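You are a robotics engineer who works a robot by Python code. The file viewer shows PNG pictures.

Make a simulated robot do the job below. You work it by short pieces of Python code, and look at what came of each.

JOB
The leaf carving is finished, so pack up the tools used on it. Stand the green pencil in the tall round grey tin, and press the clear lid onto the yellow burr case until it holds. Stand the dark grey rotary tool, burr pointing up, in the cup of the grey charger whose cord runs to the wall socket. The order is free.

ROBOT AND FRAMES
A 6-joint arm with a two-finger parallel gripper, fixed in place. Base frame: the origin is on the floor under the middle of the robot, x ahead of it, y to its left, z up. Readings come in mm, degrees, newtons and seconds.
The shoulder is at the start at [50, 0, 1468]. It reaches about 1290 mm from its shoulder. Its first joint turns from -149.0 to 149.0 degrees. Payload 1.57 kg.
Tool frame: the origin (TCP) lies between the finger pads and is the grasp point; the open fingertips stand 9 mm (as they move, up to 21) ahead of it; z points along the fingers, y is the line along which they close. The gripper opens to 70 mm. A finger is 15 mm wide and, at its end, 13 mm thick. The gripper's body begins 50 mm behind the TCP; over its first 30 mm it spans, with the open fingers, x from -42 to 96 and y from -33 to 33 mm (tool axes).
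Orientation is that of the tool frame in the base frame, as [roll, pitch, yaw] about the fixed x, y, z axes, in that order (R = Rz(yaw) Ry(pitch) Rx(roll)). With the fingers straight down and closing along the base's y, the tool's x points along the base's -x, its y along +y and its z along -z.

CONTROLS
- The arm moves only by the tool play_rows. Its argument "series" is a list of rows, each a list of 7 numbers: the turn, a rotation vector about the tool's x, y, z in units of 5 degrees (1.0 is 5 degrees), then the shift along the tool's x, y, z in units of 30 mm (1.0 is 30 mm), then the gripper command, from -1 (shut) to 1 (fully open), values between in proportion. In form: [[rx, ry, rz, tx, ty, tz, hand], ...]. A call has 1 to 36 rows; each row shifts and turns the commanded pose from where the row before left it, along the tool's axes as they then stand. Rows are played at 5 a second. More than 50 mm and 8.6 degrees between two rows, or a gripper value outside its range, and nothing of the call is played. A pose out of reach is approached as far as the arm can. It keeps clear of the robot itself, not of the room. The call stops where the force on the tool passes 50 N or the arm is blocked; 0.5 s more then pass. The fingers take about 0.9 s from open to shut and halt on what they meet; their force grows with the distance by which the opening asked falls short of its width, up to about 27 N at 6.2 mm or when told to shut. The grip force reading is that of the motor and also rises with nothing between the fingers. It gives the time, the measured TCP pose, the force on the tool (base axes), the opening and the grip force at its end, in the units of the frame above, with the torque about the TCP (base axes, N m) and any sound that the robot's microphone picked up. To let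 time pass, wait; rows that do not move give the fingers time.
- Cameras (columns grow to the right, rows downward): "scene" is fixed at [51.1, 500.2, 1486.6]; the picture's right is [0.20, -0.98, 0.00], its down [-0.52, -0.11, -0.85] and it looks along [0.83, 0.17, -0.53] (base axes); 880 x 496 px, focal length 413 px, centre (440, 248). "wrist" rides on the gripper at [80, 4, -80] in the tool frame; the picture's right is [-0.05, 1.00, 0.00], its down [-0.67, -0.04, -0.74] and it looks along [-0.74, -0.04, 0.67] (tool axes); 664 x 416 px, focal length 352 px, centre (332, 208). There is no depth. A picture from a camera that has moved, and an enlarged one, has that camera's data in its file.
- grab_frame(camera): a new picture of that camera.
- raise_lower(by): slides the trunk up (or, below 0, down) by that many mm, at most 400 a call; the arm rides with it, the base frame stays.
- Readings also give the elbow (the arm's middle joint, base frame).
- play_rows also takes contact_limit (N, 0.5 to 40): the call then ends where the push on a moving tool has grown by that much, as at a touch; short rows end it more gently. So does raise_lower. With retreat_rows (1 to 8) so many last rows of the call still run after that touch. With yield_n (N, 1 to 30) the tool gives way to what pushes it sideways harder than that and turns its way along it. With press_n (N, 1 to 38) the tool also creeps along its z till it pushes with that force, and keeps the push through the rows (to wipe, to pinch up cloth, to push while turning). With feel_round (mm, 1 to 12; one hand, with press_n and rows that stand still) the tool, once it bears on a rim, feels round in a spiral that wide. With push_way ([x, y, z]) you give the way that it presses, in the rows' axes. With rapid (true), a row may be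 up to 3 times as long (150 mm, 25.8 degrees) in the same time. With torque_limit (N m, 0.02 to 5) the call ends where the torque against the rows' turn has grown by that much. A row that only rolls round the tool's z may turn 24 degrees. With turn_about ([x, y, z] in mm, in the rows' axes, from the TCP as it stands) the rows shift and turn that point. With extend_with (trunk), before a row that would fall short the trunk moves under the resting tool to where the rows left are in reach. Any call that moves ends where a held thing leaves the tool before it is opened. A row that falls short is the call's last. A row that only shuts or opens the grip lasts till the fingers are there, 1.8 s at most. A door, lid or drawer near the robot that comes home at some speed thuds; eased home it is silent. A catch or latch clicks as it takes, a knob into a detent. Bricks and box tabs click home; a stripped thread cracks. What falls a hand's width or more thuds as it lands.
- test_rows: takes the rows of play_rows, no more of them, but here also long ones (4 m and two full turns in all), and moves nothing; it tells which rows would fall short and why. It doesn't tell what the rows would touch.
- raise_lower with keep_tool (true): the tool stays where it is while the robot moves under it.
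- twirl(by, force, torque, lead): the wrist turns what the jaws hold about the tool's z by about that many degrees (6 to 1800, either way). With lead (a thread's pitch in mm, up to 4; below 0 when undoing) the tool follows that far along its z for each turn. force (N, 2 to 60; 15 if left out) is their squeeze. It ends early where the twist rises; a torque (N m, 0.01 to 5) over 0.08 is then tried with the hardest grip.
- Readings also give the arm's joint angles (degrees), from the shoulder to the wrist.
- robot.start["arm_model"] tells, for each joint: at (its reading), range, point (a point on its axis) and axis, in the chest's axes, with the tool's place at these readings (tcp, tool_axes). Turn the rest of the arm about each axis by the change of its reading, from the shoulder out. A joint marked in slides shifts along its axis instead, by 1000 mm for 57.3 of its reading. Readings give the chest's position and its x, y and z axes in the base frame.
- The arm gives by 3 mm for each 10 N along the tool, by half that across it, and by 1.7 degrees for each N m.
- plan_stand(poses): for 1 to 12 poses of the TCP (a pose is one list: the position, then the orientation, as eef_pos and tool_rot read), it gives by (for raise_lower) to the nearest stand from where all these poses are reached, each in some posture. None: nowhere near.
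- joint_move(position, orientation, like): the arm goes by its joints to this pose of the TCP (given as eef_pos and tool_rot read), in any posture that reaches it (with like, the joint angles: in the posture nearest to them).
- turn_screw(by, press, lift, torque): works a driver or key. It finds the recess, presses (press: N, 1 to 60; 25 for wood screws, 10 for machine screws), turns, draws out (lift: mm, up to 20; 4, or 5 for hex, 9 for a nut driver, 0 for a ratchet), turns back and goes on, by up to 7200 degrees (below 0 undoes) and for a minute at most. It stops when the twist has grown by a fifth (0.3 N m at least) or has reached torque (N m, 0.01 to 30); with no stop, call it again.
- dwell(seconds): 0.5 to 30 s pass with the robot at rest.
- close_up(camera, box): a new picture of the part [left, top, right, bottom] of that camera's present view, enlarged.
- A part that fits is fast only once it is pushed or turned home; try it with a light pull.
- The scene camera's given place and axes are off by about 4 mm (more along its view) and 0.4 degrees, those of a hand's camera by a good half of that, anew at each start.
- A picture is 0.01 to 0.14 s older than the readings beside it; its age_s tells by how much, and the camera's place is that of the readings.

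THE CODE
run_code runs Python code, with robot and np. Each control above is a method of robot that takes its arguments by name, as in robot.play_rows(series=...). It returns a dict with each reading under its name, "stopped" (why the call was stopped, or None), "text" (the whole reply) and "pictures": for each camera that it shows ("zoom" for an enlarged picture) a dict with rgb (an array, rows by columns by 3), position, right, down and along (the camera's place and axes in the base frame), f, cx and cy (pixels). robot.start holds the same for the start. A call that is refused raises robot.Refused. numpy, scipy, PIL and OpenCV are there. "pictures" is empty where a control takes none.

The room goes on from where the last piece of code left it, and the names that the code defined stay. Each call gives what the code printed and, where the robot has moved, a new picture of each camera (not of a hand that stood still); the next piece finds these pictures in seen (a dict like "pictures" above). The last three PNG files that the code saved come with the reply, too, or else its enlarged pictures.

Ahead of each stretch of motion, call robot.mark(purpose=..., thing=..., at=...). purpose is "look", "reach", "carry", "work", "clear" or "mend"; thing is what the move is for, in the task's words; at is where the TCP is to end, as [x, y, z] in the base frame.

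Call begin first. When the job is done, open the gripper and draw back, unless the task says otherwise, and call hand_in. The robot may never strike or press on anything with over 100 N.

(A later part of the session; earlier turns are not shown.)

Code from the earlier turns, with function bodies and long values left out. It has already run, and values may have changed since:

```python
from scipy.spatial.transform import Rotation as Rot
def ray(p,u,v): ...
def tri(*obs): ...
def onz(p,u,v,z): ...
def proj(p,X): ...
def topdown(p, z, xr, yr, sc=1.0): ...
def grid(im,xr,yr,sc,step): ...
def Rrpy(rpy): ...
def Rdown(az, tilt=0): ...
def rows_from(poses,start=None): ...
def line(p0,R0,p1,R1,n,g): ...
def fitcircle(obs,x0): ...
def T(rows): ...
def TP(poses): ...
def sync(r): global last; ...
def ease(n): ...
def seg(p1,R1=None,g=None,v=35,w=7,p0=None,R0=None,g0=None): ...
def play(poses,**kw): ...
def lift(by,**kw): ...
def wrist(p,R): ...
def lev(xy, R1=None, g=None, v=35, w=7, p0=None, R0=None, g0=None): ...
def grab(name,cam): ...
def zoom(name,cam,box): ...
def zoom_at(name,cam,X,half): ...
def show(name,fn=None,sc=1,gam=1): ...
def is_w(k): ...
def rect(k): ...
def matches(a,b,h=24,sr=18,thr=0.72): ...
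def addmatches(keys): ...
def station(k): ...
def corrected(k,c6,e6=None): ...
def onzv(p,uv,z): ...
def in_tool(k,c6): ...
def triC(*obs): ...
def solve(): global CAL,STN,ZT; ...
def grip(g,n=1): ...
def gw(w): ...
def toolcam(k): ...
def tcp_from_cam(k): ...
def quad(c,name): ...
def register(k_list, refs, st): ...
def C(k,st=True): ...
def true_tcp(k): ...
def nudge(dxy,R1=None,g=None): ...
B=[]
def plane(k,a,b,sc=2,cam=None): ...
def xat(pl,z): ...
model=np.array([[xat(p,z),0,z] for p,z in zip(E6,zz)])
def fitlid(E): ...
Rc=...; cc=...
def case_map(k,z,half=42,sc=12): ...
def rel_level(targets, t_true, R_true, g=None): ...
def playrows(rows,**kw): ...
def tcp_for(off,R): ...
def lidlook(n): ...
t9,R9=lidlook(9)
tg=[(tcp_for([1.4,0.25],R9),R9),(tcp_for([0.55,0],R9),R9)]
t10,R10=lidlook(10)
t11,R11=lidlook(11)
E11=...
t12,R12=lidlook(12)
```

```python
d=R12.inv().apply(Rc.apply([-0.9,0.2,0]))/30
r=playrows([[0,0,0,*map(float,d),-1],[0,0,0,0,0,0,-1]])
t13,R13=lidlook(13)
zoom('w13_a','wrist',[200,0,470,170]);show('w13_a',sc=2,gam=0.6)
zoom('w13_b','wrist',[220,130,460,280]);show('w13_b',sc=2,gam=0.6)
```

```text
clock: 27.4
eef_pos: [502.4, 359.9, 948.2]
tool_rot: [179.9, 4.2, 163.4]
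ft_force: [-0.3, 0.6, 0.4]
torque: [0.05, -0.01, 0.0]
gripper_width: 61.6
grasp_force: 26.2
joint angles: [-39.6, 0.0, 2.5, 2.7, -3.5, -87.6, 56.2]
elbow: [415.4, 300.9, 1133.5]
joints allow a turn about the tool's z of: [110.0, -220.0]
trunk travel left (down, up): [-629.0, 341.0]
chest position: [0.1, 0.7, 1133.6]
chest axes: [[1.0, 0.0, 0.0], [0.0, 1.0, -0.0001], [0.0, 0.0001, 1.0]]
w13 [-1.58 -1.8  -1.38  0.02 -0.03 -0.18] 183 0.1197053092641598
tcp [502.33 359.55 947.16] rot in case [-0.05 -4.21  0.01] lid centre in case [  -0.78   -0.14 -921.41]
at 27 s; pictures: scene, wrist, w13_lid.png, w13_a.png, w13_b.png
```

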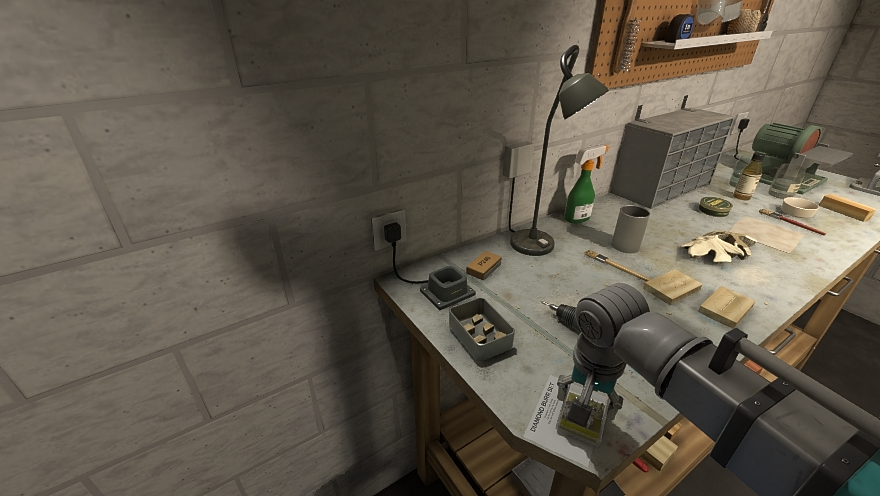

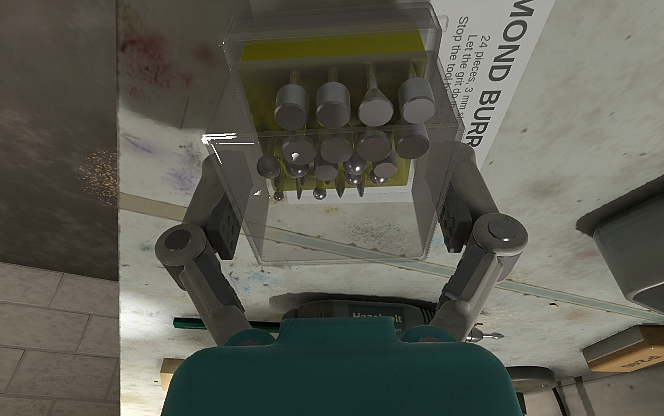

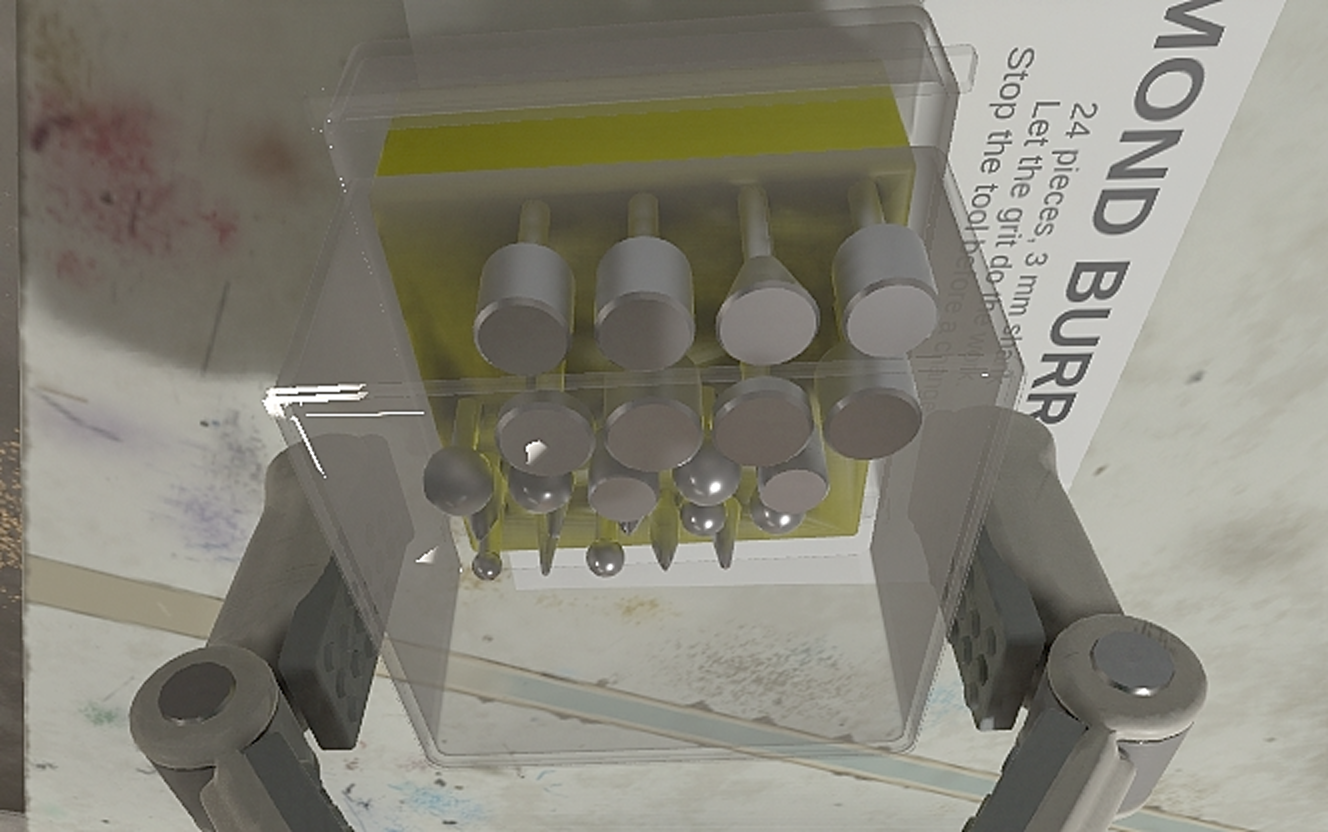

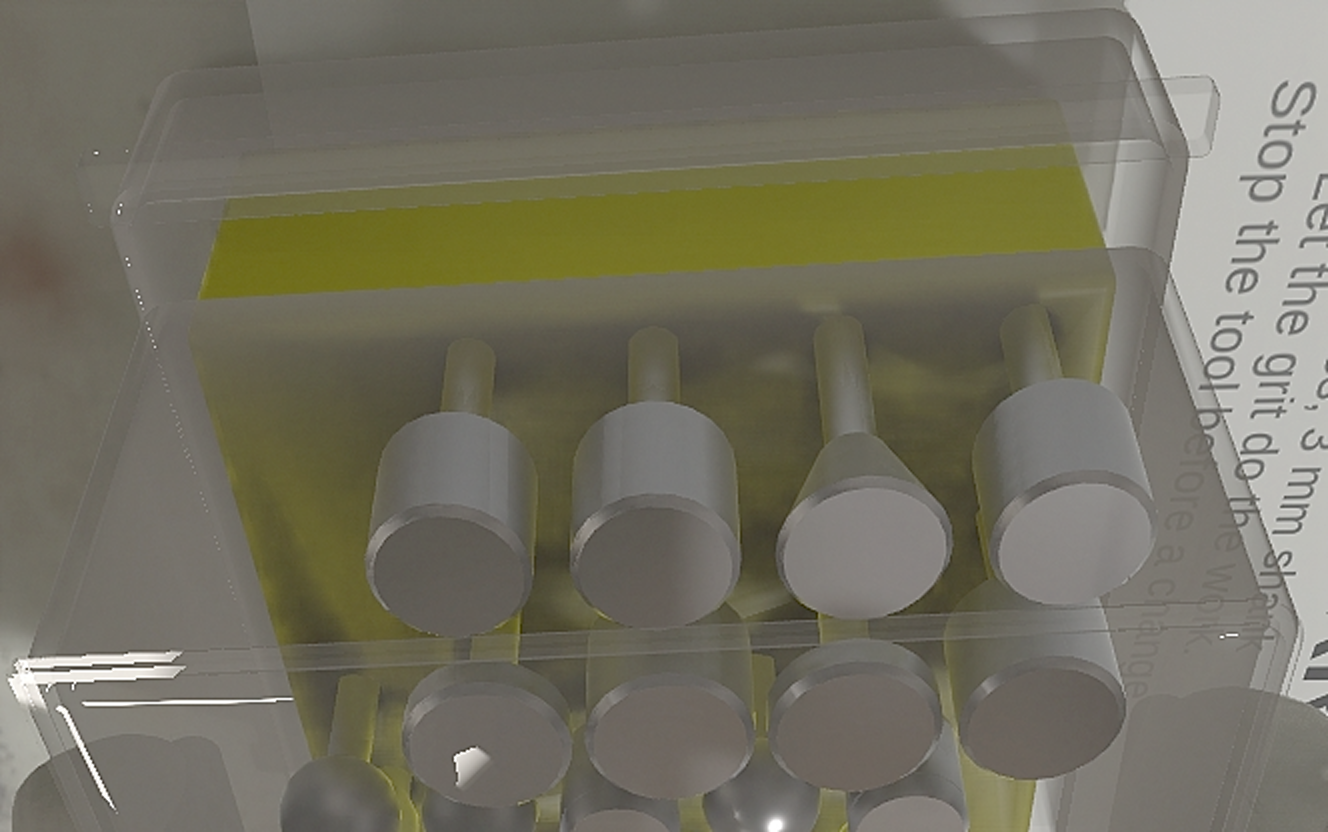

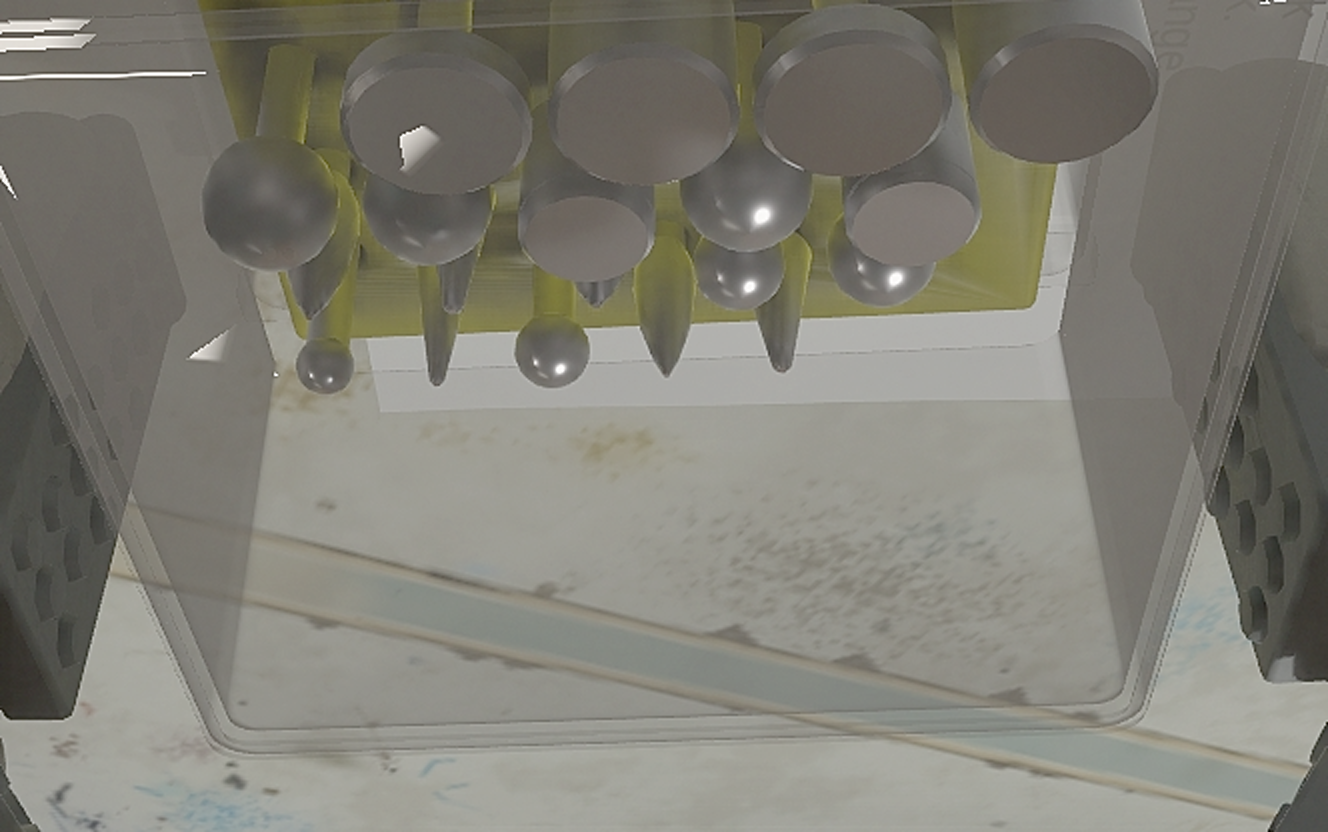

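```python
def incase(X): return Rc.inv().apply(np.array(X)-cc)*[1,1,-1]
with np.printoptions(precision=2):
    for k,bs,ys,yb in (('w12',[(443,578),(650,568),(863,560),(1069,548)],[(183,344),(1114,286)],[(298,353),(1031,320)]),('w13',[(449,569),(655,560),(866,552),(1073,542)],[(188,331),(1117,272)],[(303,339),(1035,306)])):
        print(k,[incase(onz(C(k+'_a'),u/2,v/2,b[2]))[:2] for (u,v),b in zip(bs,B)])
        print([incase(onz(C(k+'_a'),u/2,v/2,921.5))[:2] for u,v in ys],[incase(onz(C(k+'_b'),u/2,v/2,921.5))[:2] for u,v in yb])
    x=fitlid(E11)[0];W=Rot.from_euler('y',x[2],degrees=True).apply(model-[0,0,25.8])+[x[0],0,x[1]]
    print(incase(t12+R12.apply(W)));print(incase(t13+R13.apply(W)))
r=lift(-6,contact_limit=4)
t14,R14=lidlook(14)
zoom('w14_a','wrist',[200,0,470,170]);show('w14_a',sc=2,gam=0.6)
zoom('w14_b','wrist',[220,130,460,280]);show('w14_b',sc=2,gam=0.6)
```

```text
w12 [array([ 25.99, -11.27]), array([25.84,  0.09]), array([25.94, 11.67]), array([25.31, 22.99])]
[array([ 29.13, -28.09]), array([29.65, 27.89])] [array([-27.87, -27.6 ]), array([-27.32,  28.27])]
w13 [array([ 24.43, -11.51]), array([24.22, -0.15]), array([24.32, 11.4 ]), array([23.55, 22.87])]
[array([ 27.98, -28.32]), array([28.54, 27.65])] [array([-28.71, -27.67]), array([-28.22,  28.13])]
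[[ 31.13   0.31 920.07]
 [ 32.53   0.3  954.14]
 [-30.05   0.3  921.46]
 [-28.67   0.29 955.53]]
[[ 29.64  -0.19 920.92]
 [ 31.04  -0.21 954.99]
 [-31.54  -0.19 922.31]
 [-30.16  -0.22 956.39]]
clock: 28.3
eef_pos: [502.7, 359.4, 942.5]
tool_rot: [-180.0, 4.2, 163.4]
ft_force: [0.9, 0.5, -0.5]
torque: [-0.02, -0.01, 0.04]
gripper_width: 61.6
grasp_force: 26.2
joint angles: [-39.6, 0.0, 2.5, 2.7, -3.5, -87.6, 56.2]
elbow: [414.7, 298.8, 1131.2]
trunk travel left (down, up): [-623.0, 347.0]
chest position: [0.2, 0.8, 1127.0]
chest axes: [[1.0, 0.0, -0.0001], [0.0, 1.0, -0.0001], [0.0001, 0.0001, 1.0]]
w14 [-1.51 -0.91 -1.32  0.05  0.04 -0.  ] 166 0.09154801678649274
tcp [502.41 359.71 941.06] rot in case [-0.03 -4.23  0.01] lid centre in case [  -0.81    0.03 -915.31]
at 28 s; pictures: scene, wrist, w14_lid.png, w14_a.png, w14_b.png
```

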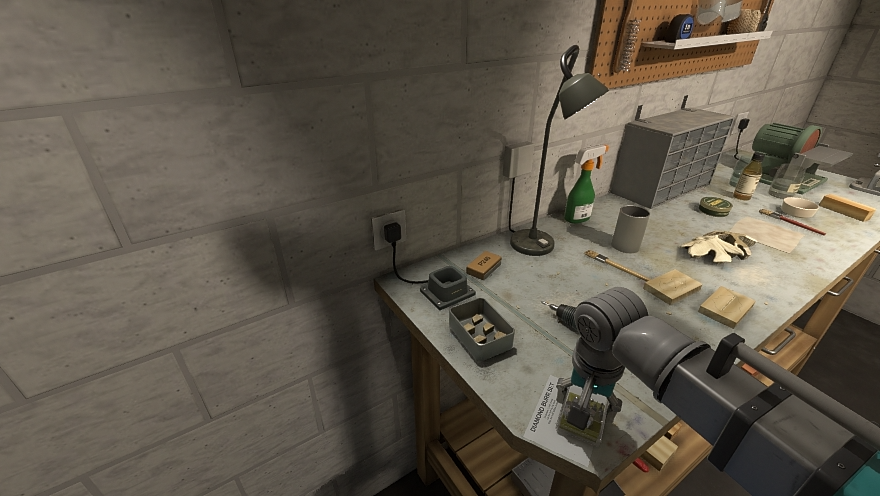

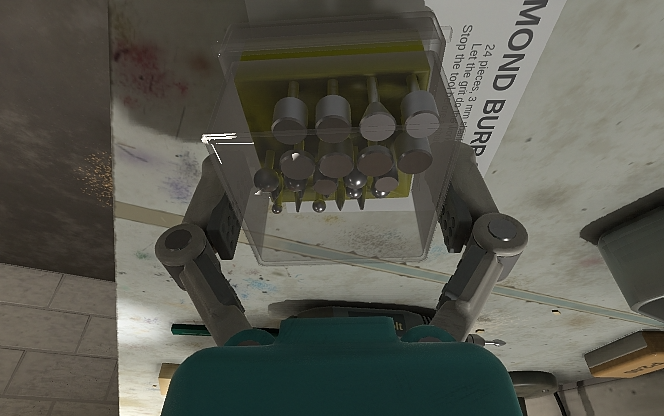

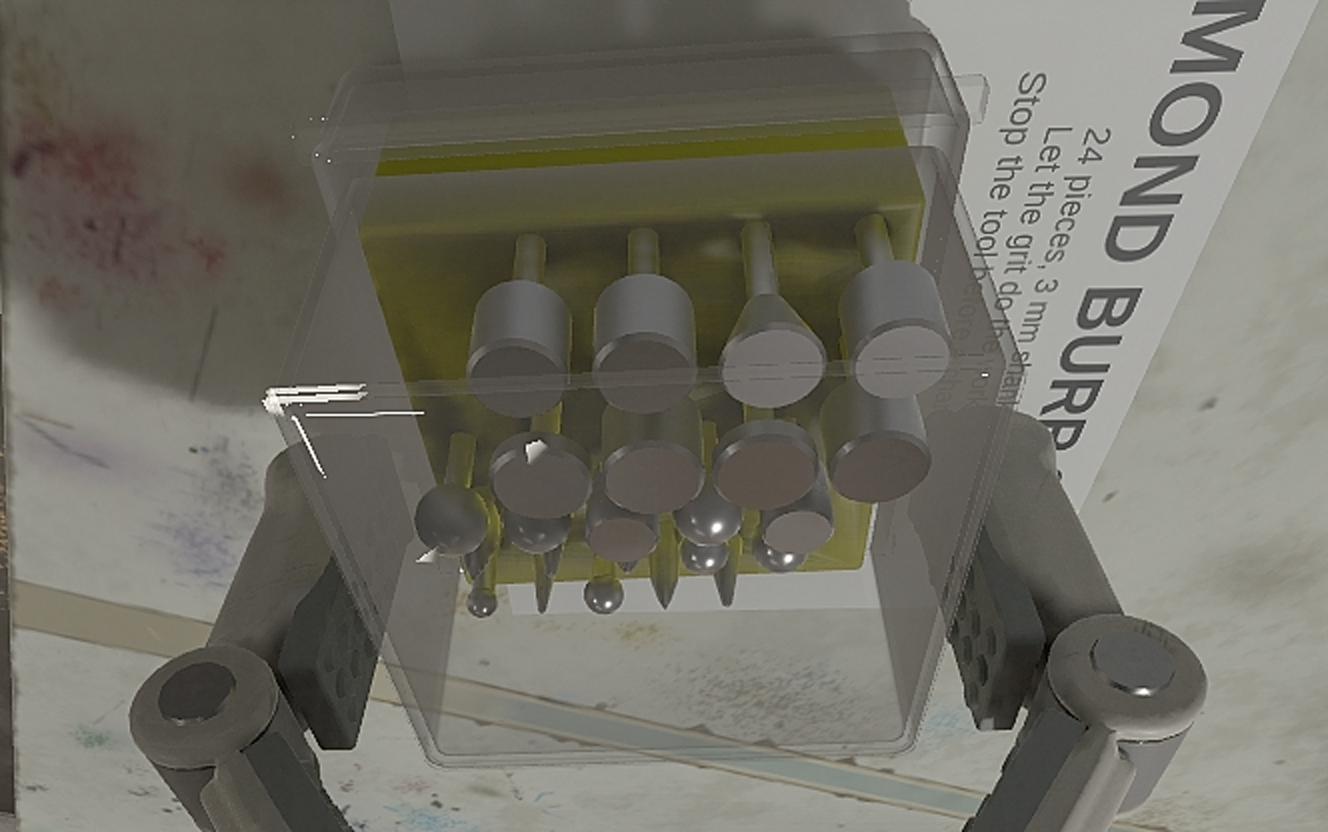

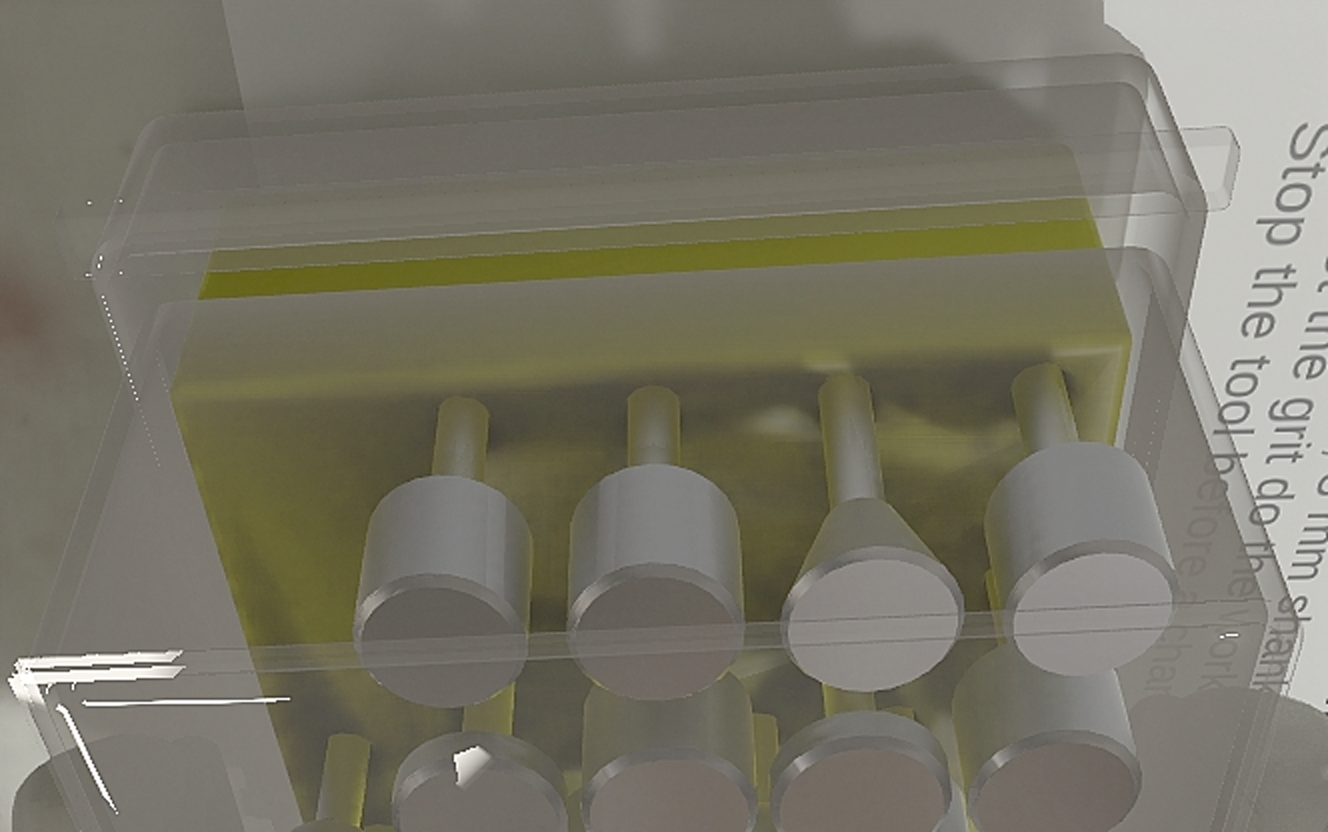

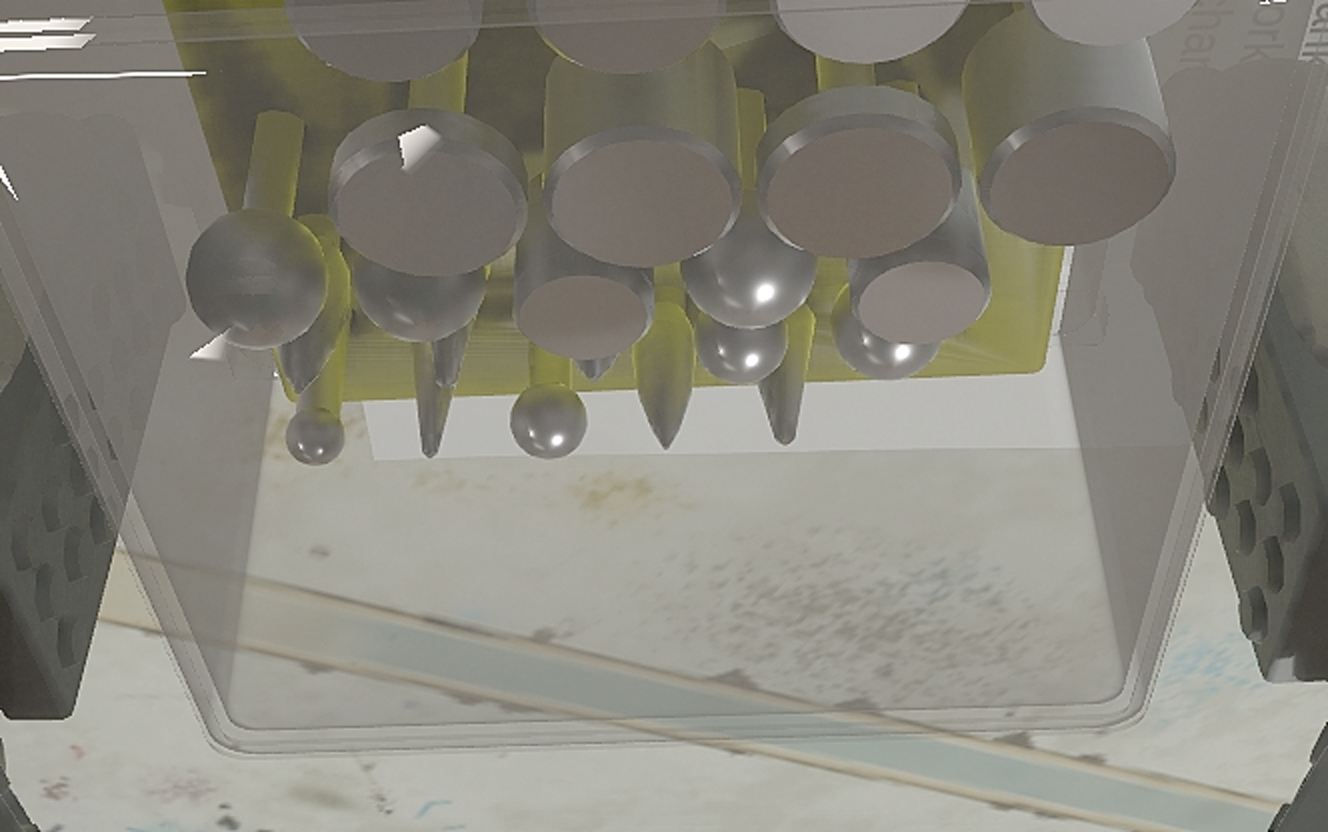

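```python
robot.mark(purpose='work',thing='clear lid on the yellow burr case',at=[502.5,359.7,934])
r=lift(-10,contact_limit=25)
t15,R15=lidlook(15)
zoom('w15_a','wrist',[200,0,470,170]);show('w15_a',sc=2,gam=0.6)
zoom('w15_b','wrist',[220,130,460,280]);show('w15_b',sc=2,gam=0.6)
```

```text
clock: 29.7
eef_pos: [503.2, 359.9, 933.4]
tool_rot: [-180.0, 4.2, 163.4]
ft_force: [0.2, -0.1, -1.2]
torque: [-0.02, -0.01, 0.02]
gripper_width: 61.6
grasp_force: 25.6
joint angles: [-39.5, 0.0, 2.5, 2.7, -3.5, -87.6, 56.2]
elbow: [415.1, 299.8, 1117.8]
trunk travel left (down, up): [-615.0, 355.0]
chest position: [-0.3, 0.0, 1119.5]
chest axes: [[1.0, 0.0, 0.0], [0.0, 1.0, 0.0], [0.0, 0.0, 1.0]]
heard: snap
stopped: the force on the tool changed by as much as was asked; the commanded pose is now the measured one
w15 [-1.24 -2.76 -0.17 -0.03  0.05 -0.1 ] 110 0.07917921151960453
tcp [502.94 359.66 932.71] rot in case [-0.   -4.25  0.  ] lid centre in case [  -1.35    0.13 -906.96]
at 30 s; pictures: scene, wrist, w15_lid.png, w15_a.png, w15_b.png
```

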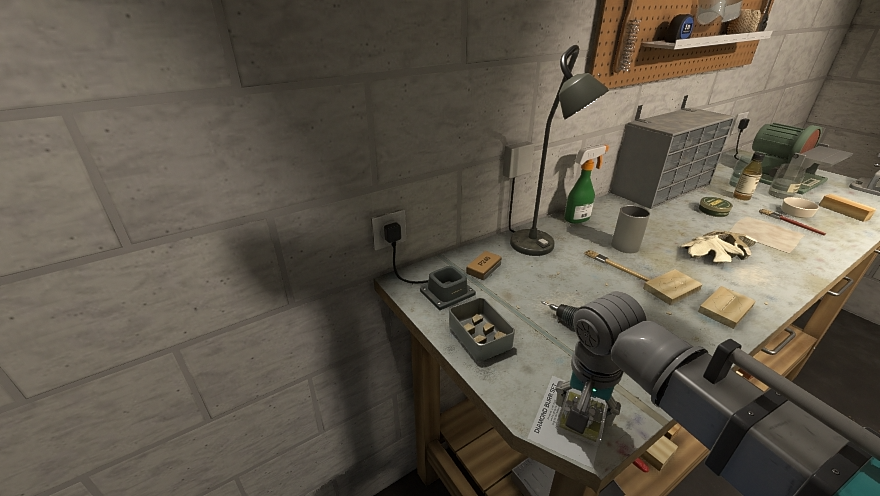

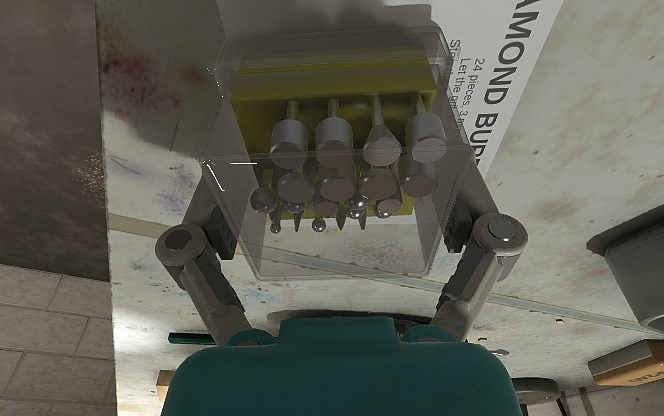

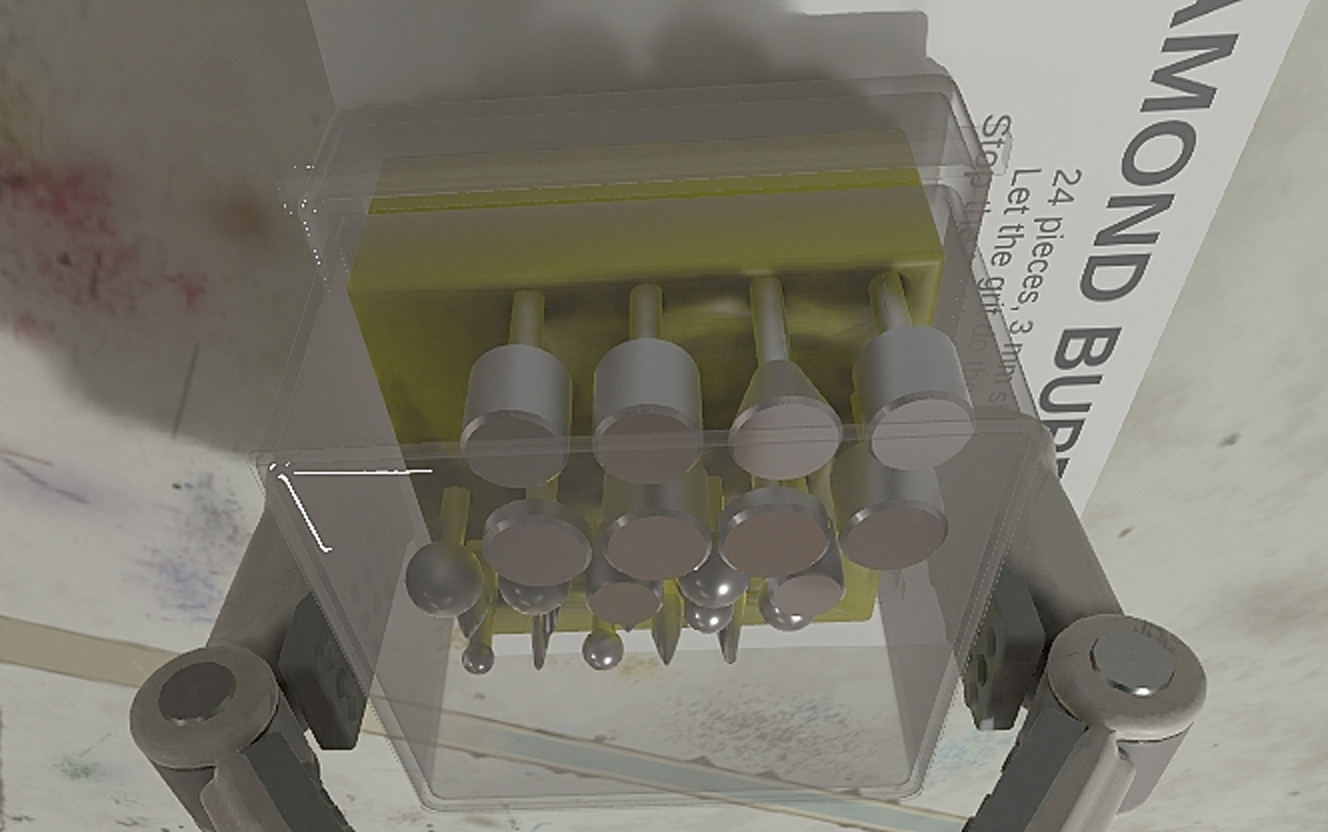

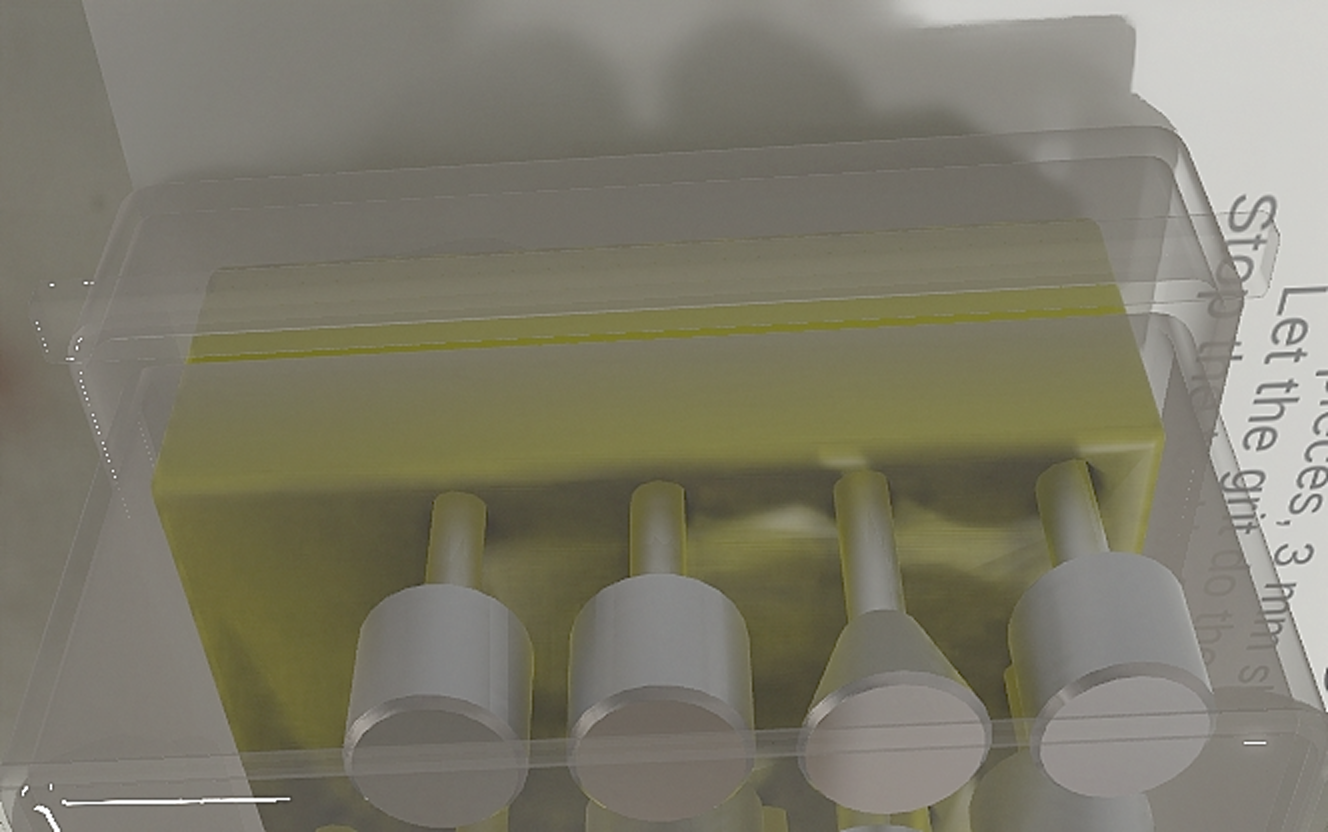

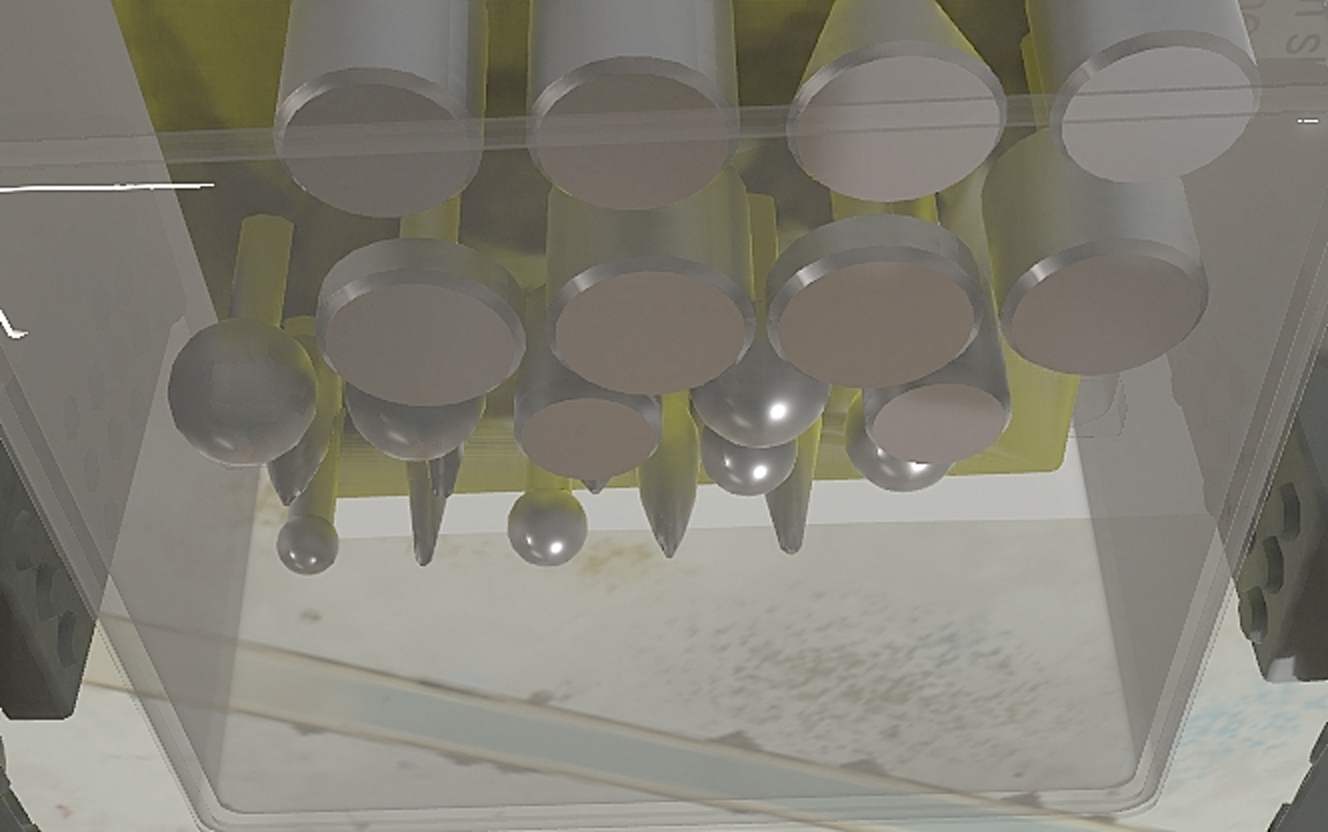

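```python
E15=[plane('w15_a',(190,364),(1160,312)),plane('w15_a',(60,757),(1300,700)),None,plane('w15_lid',(440,811),(905,798))]
with np.printoptions(precision=2):
    x=fitlid(E15)[0];print(x);W=Rot.from_euler('y',x[2],degrees=True).apply(model-[0,0,25.8])+[x[0],0,x[1]];print(incase(t15+R15.apply(W)))
r=lift(4)
t16,R16=lidlook(16)
zoom('w16_a','wrist',[200,0,470,170]);show('w16_a',sc=2,gam=0.6)
```

```text
[-0.58 19.78  3.3 ]
[[ 28.5    0.08 912.51]
 [ 29.68   0.08 946.59]
 [-32.69   0.08 913.52]
 [-31.52   0.08 947.61]]
clock: 30.6
eef_pos: [503.7, 359.8, 936.4]
tool_rot: [-180.0, 4.2, 163.4]
ft_force: [-0.6, 0.3, -1.0]
torque: [0.01, 0.0, 0.0]
gripper_width: 61.6
grasp_force: 26.5
joint angles: [-39.5, 0.0, 2.5, 2.7, -3.5, -87.6, 56.2]
elbow: [414.1, 300.1, 1122.5]
trunk travel left (down, up): [-619.0, 351.0]
chest position: [0.7, -0.5, 1122.3]
chest axes: [[1.0, 0.0, -0.0001], [0.0, 1.0, -0.0001], [0.0001, 0.0001, 1.0]]
w16 [-1.79 -0.87 -1.95  0.02  0.    0.  ] 102 0.11026305914695844
tcp [503.19 359.77 936.17] rot in case [-0.01 -4.23 -0.  ] lid centre in case [  -1.54    0.31 -910.42]
at 31 s; pictures: scene, wrist, w16_lid.png, w16_a.png
```

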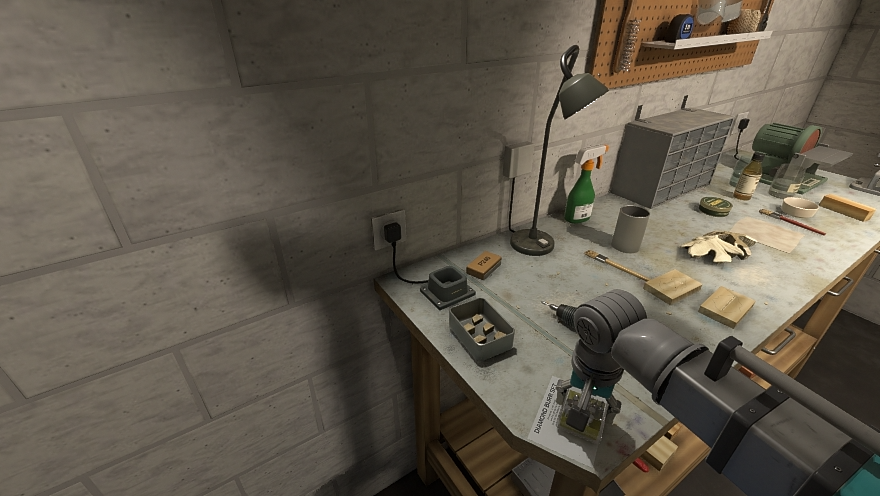

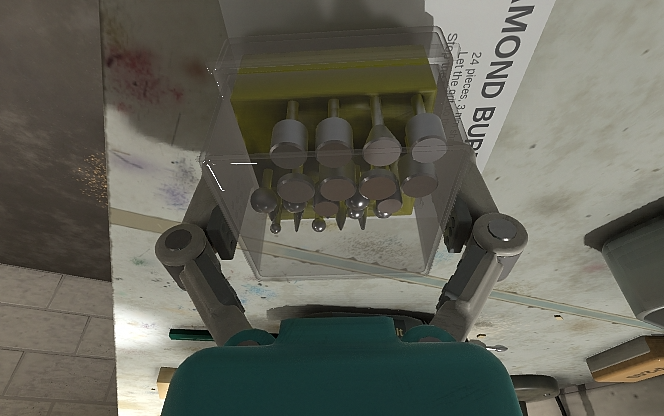

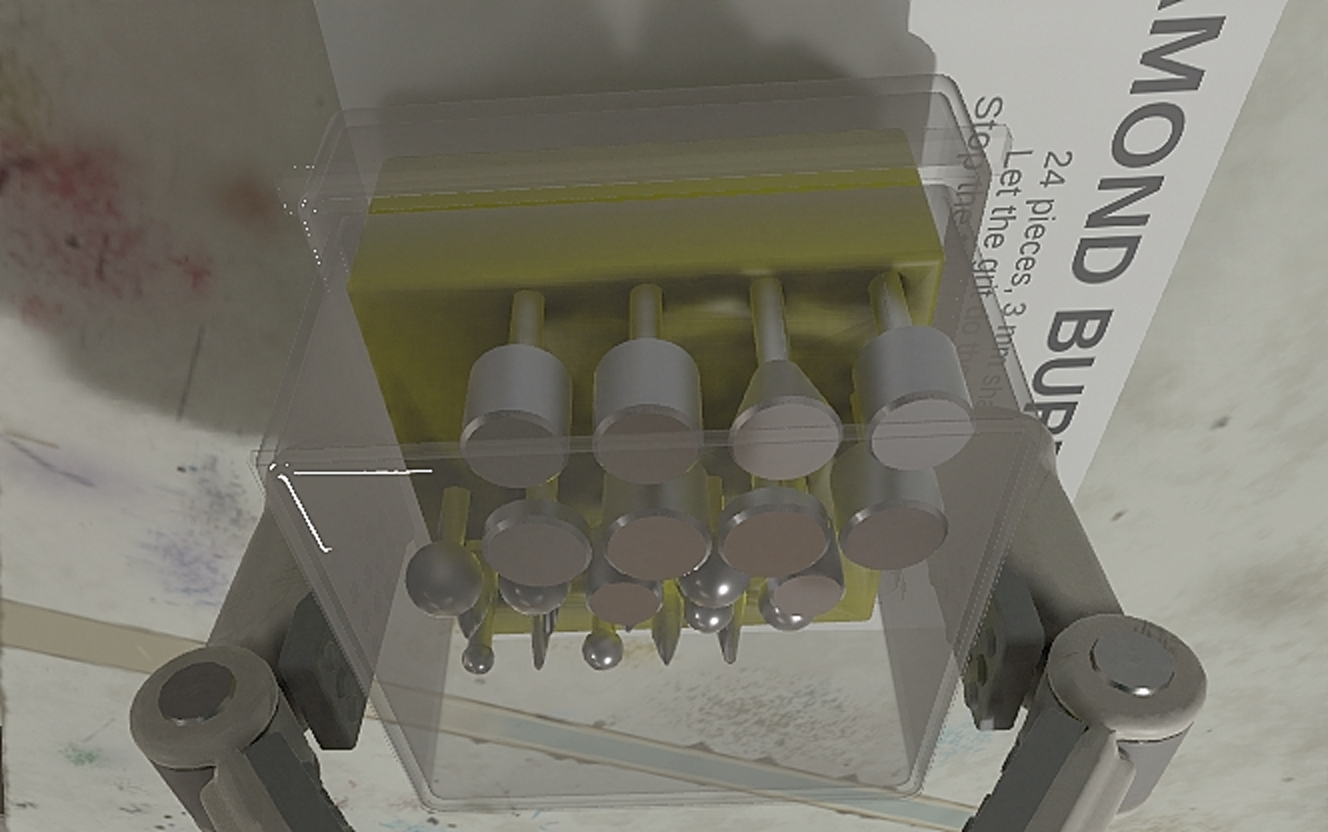

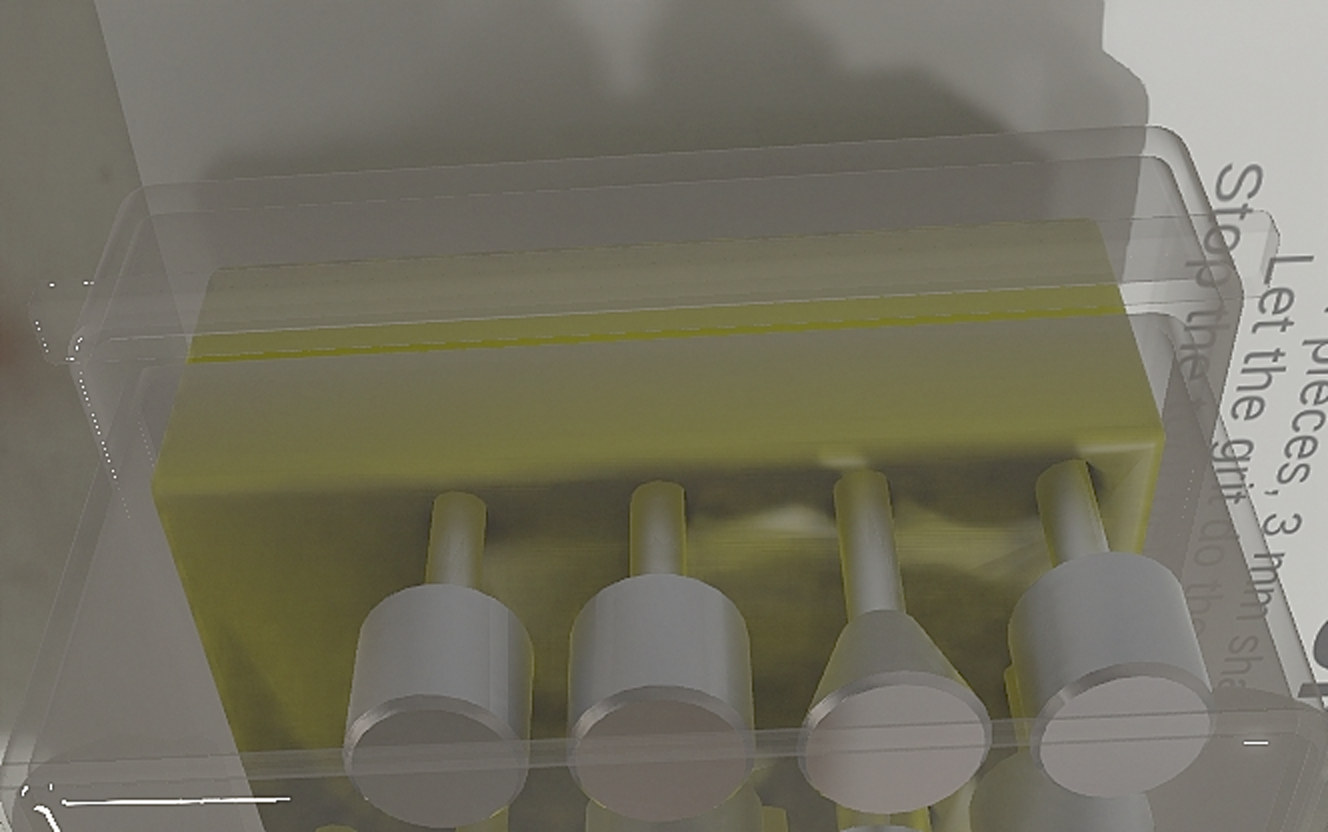

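```python
r=lift(-4.5,contact_limit=6)
robot.mark(purpose='clear',thing='yellow burr case',at=[503,360,990])
r=grip([1,1])
tip,e=triC(('s_tool',119,198),('w1_tool',638,155),('s3_q2',4,302));print('tip',tip,e)
col,e=triC(('s_tool',165,217),('w1_tool',574,158),('s3_q2',62,328));print('collet',col,e)
print('dial',*triC(('s_tool',363,263),('w_tool',378,156),('w1_tool',344,211)))
print('switch',*triC(('s_tool',314,243),('w_tool',432,172),('w1_tool',403,208)))
print('led',*triC(('s_tool',394,283),('w_tool',347,143),('w1_tool',308,210)))
print('ptip',*triC(('s_tool',445,296),('w_tool',343,159),('w1_tool',283,253)))
print('pend',*triC(('s_tool',714,408),('w_tool',76,82),('w1_tool',28,268)))
for n,o in {'screw1':(('s_chg',388,274),('w_chg',335,114),('w1_chg',440,78)),'screw2':(('s_chg',340,228),('w_chg',422,177),('w1_chg',606,120)),'screw3':(('s_chg',492,230),('w_chg',217,212),('w1_chg',250,333))}.items(): print(n,*triC(*o))
zoom('s17_chg','scene',[405,255,495,315]);show('s17_chg',sc=1.5,gam=0.6)
zoom('s17_tool','scene',[535,290,665,365]);
show('w1_tool',sc=2,gam=0.6);show('w_chg',sc=2,gam=0.6)
```

```text
clock: 31.8
eef_pos: [503.4, 359.2, 933.5]
tool_rot: [179.9, 4.3, 163.4]
ft_force: [-0.2, 0.5, 2.7]
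torque: [-0.03, -0.03, -0.03]
gripper_width: 61.6
grasp_force: 26.1
joint angles: [-39.5, 0.0, 2.5, 2.7, -3.5, -87.5, 56.2]
elbow: [412.0, 296.9, 1118.6]
trunk travel left (down, up): [-614.0, 356.0]
chest position: [-0.1, -0.6, 1118.4]
chest axes: [[1.0, 0.0, 0.0001], [0.0, 1.0, 0.0], [-0.0001, 0.0, 1.0]]
stopped: the force on the tool changed by as much as was asked; the commanded pose is now the measured one
clock: 33.0
eef_pos: [503.4, 359.2, 933.4]
tool_rot: [179.9, 4.3, 163.4]
ft_force: [0.6, 0.8, -0.4]
mean force: [0.03, 0.28, 0.37]
torque: [0.0, -0.02, 0.0]
gripper_width: 70.3
grasp_force: 0.0
joint angles: [-39.5, 0.0, 2.5, 2.7, -3.5, -87.6, 56.2]
elbow: [412.0, 296.9, 1118.6]
joints allow a turn about the tool's z of: [110.0, -220.0]
trunk travel left (down, up): [-614.0, 356.0]
chest position: [0.0, -0.6, 1118.3]
chest axes: [[1.0, 0.0, 0.0], [0.0, 1.0, -0.0001], [0.0, 0.0001, 1.0]]
tip [772.9 423.2 917.4] [0.4 0.3 0.3]
collet [755.7 399.  921.1] [0.2 0.  0.2]
dial [707.9 305.6 945.1] [0.4 0.5 0.2]
switch [722.  327.6 942.9] [0.1 0.5 0.3]
led [702.  290.4 940.1] [0.  0.1 0.1]
ptip [746.3 249.2 898.9] [0.3 0.4 0.7]
pend [681.1 136.9 904. ] [0.6 0.6 0.9]
screw1 [735.1 638.7 909.9] [0.1 0.1 0.1]
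screw2 [777.4 681.  909.8] [0.2 0.1 0.2]
screw3 [796.  577.9 909.4] [0.1 0.1 0.1]
at 33 s; pictures: scene, wrist, s17_chg.png, w1_tool.png, w_chg.png
```

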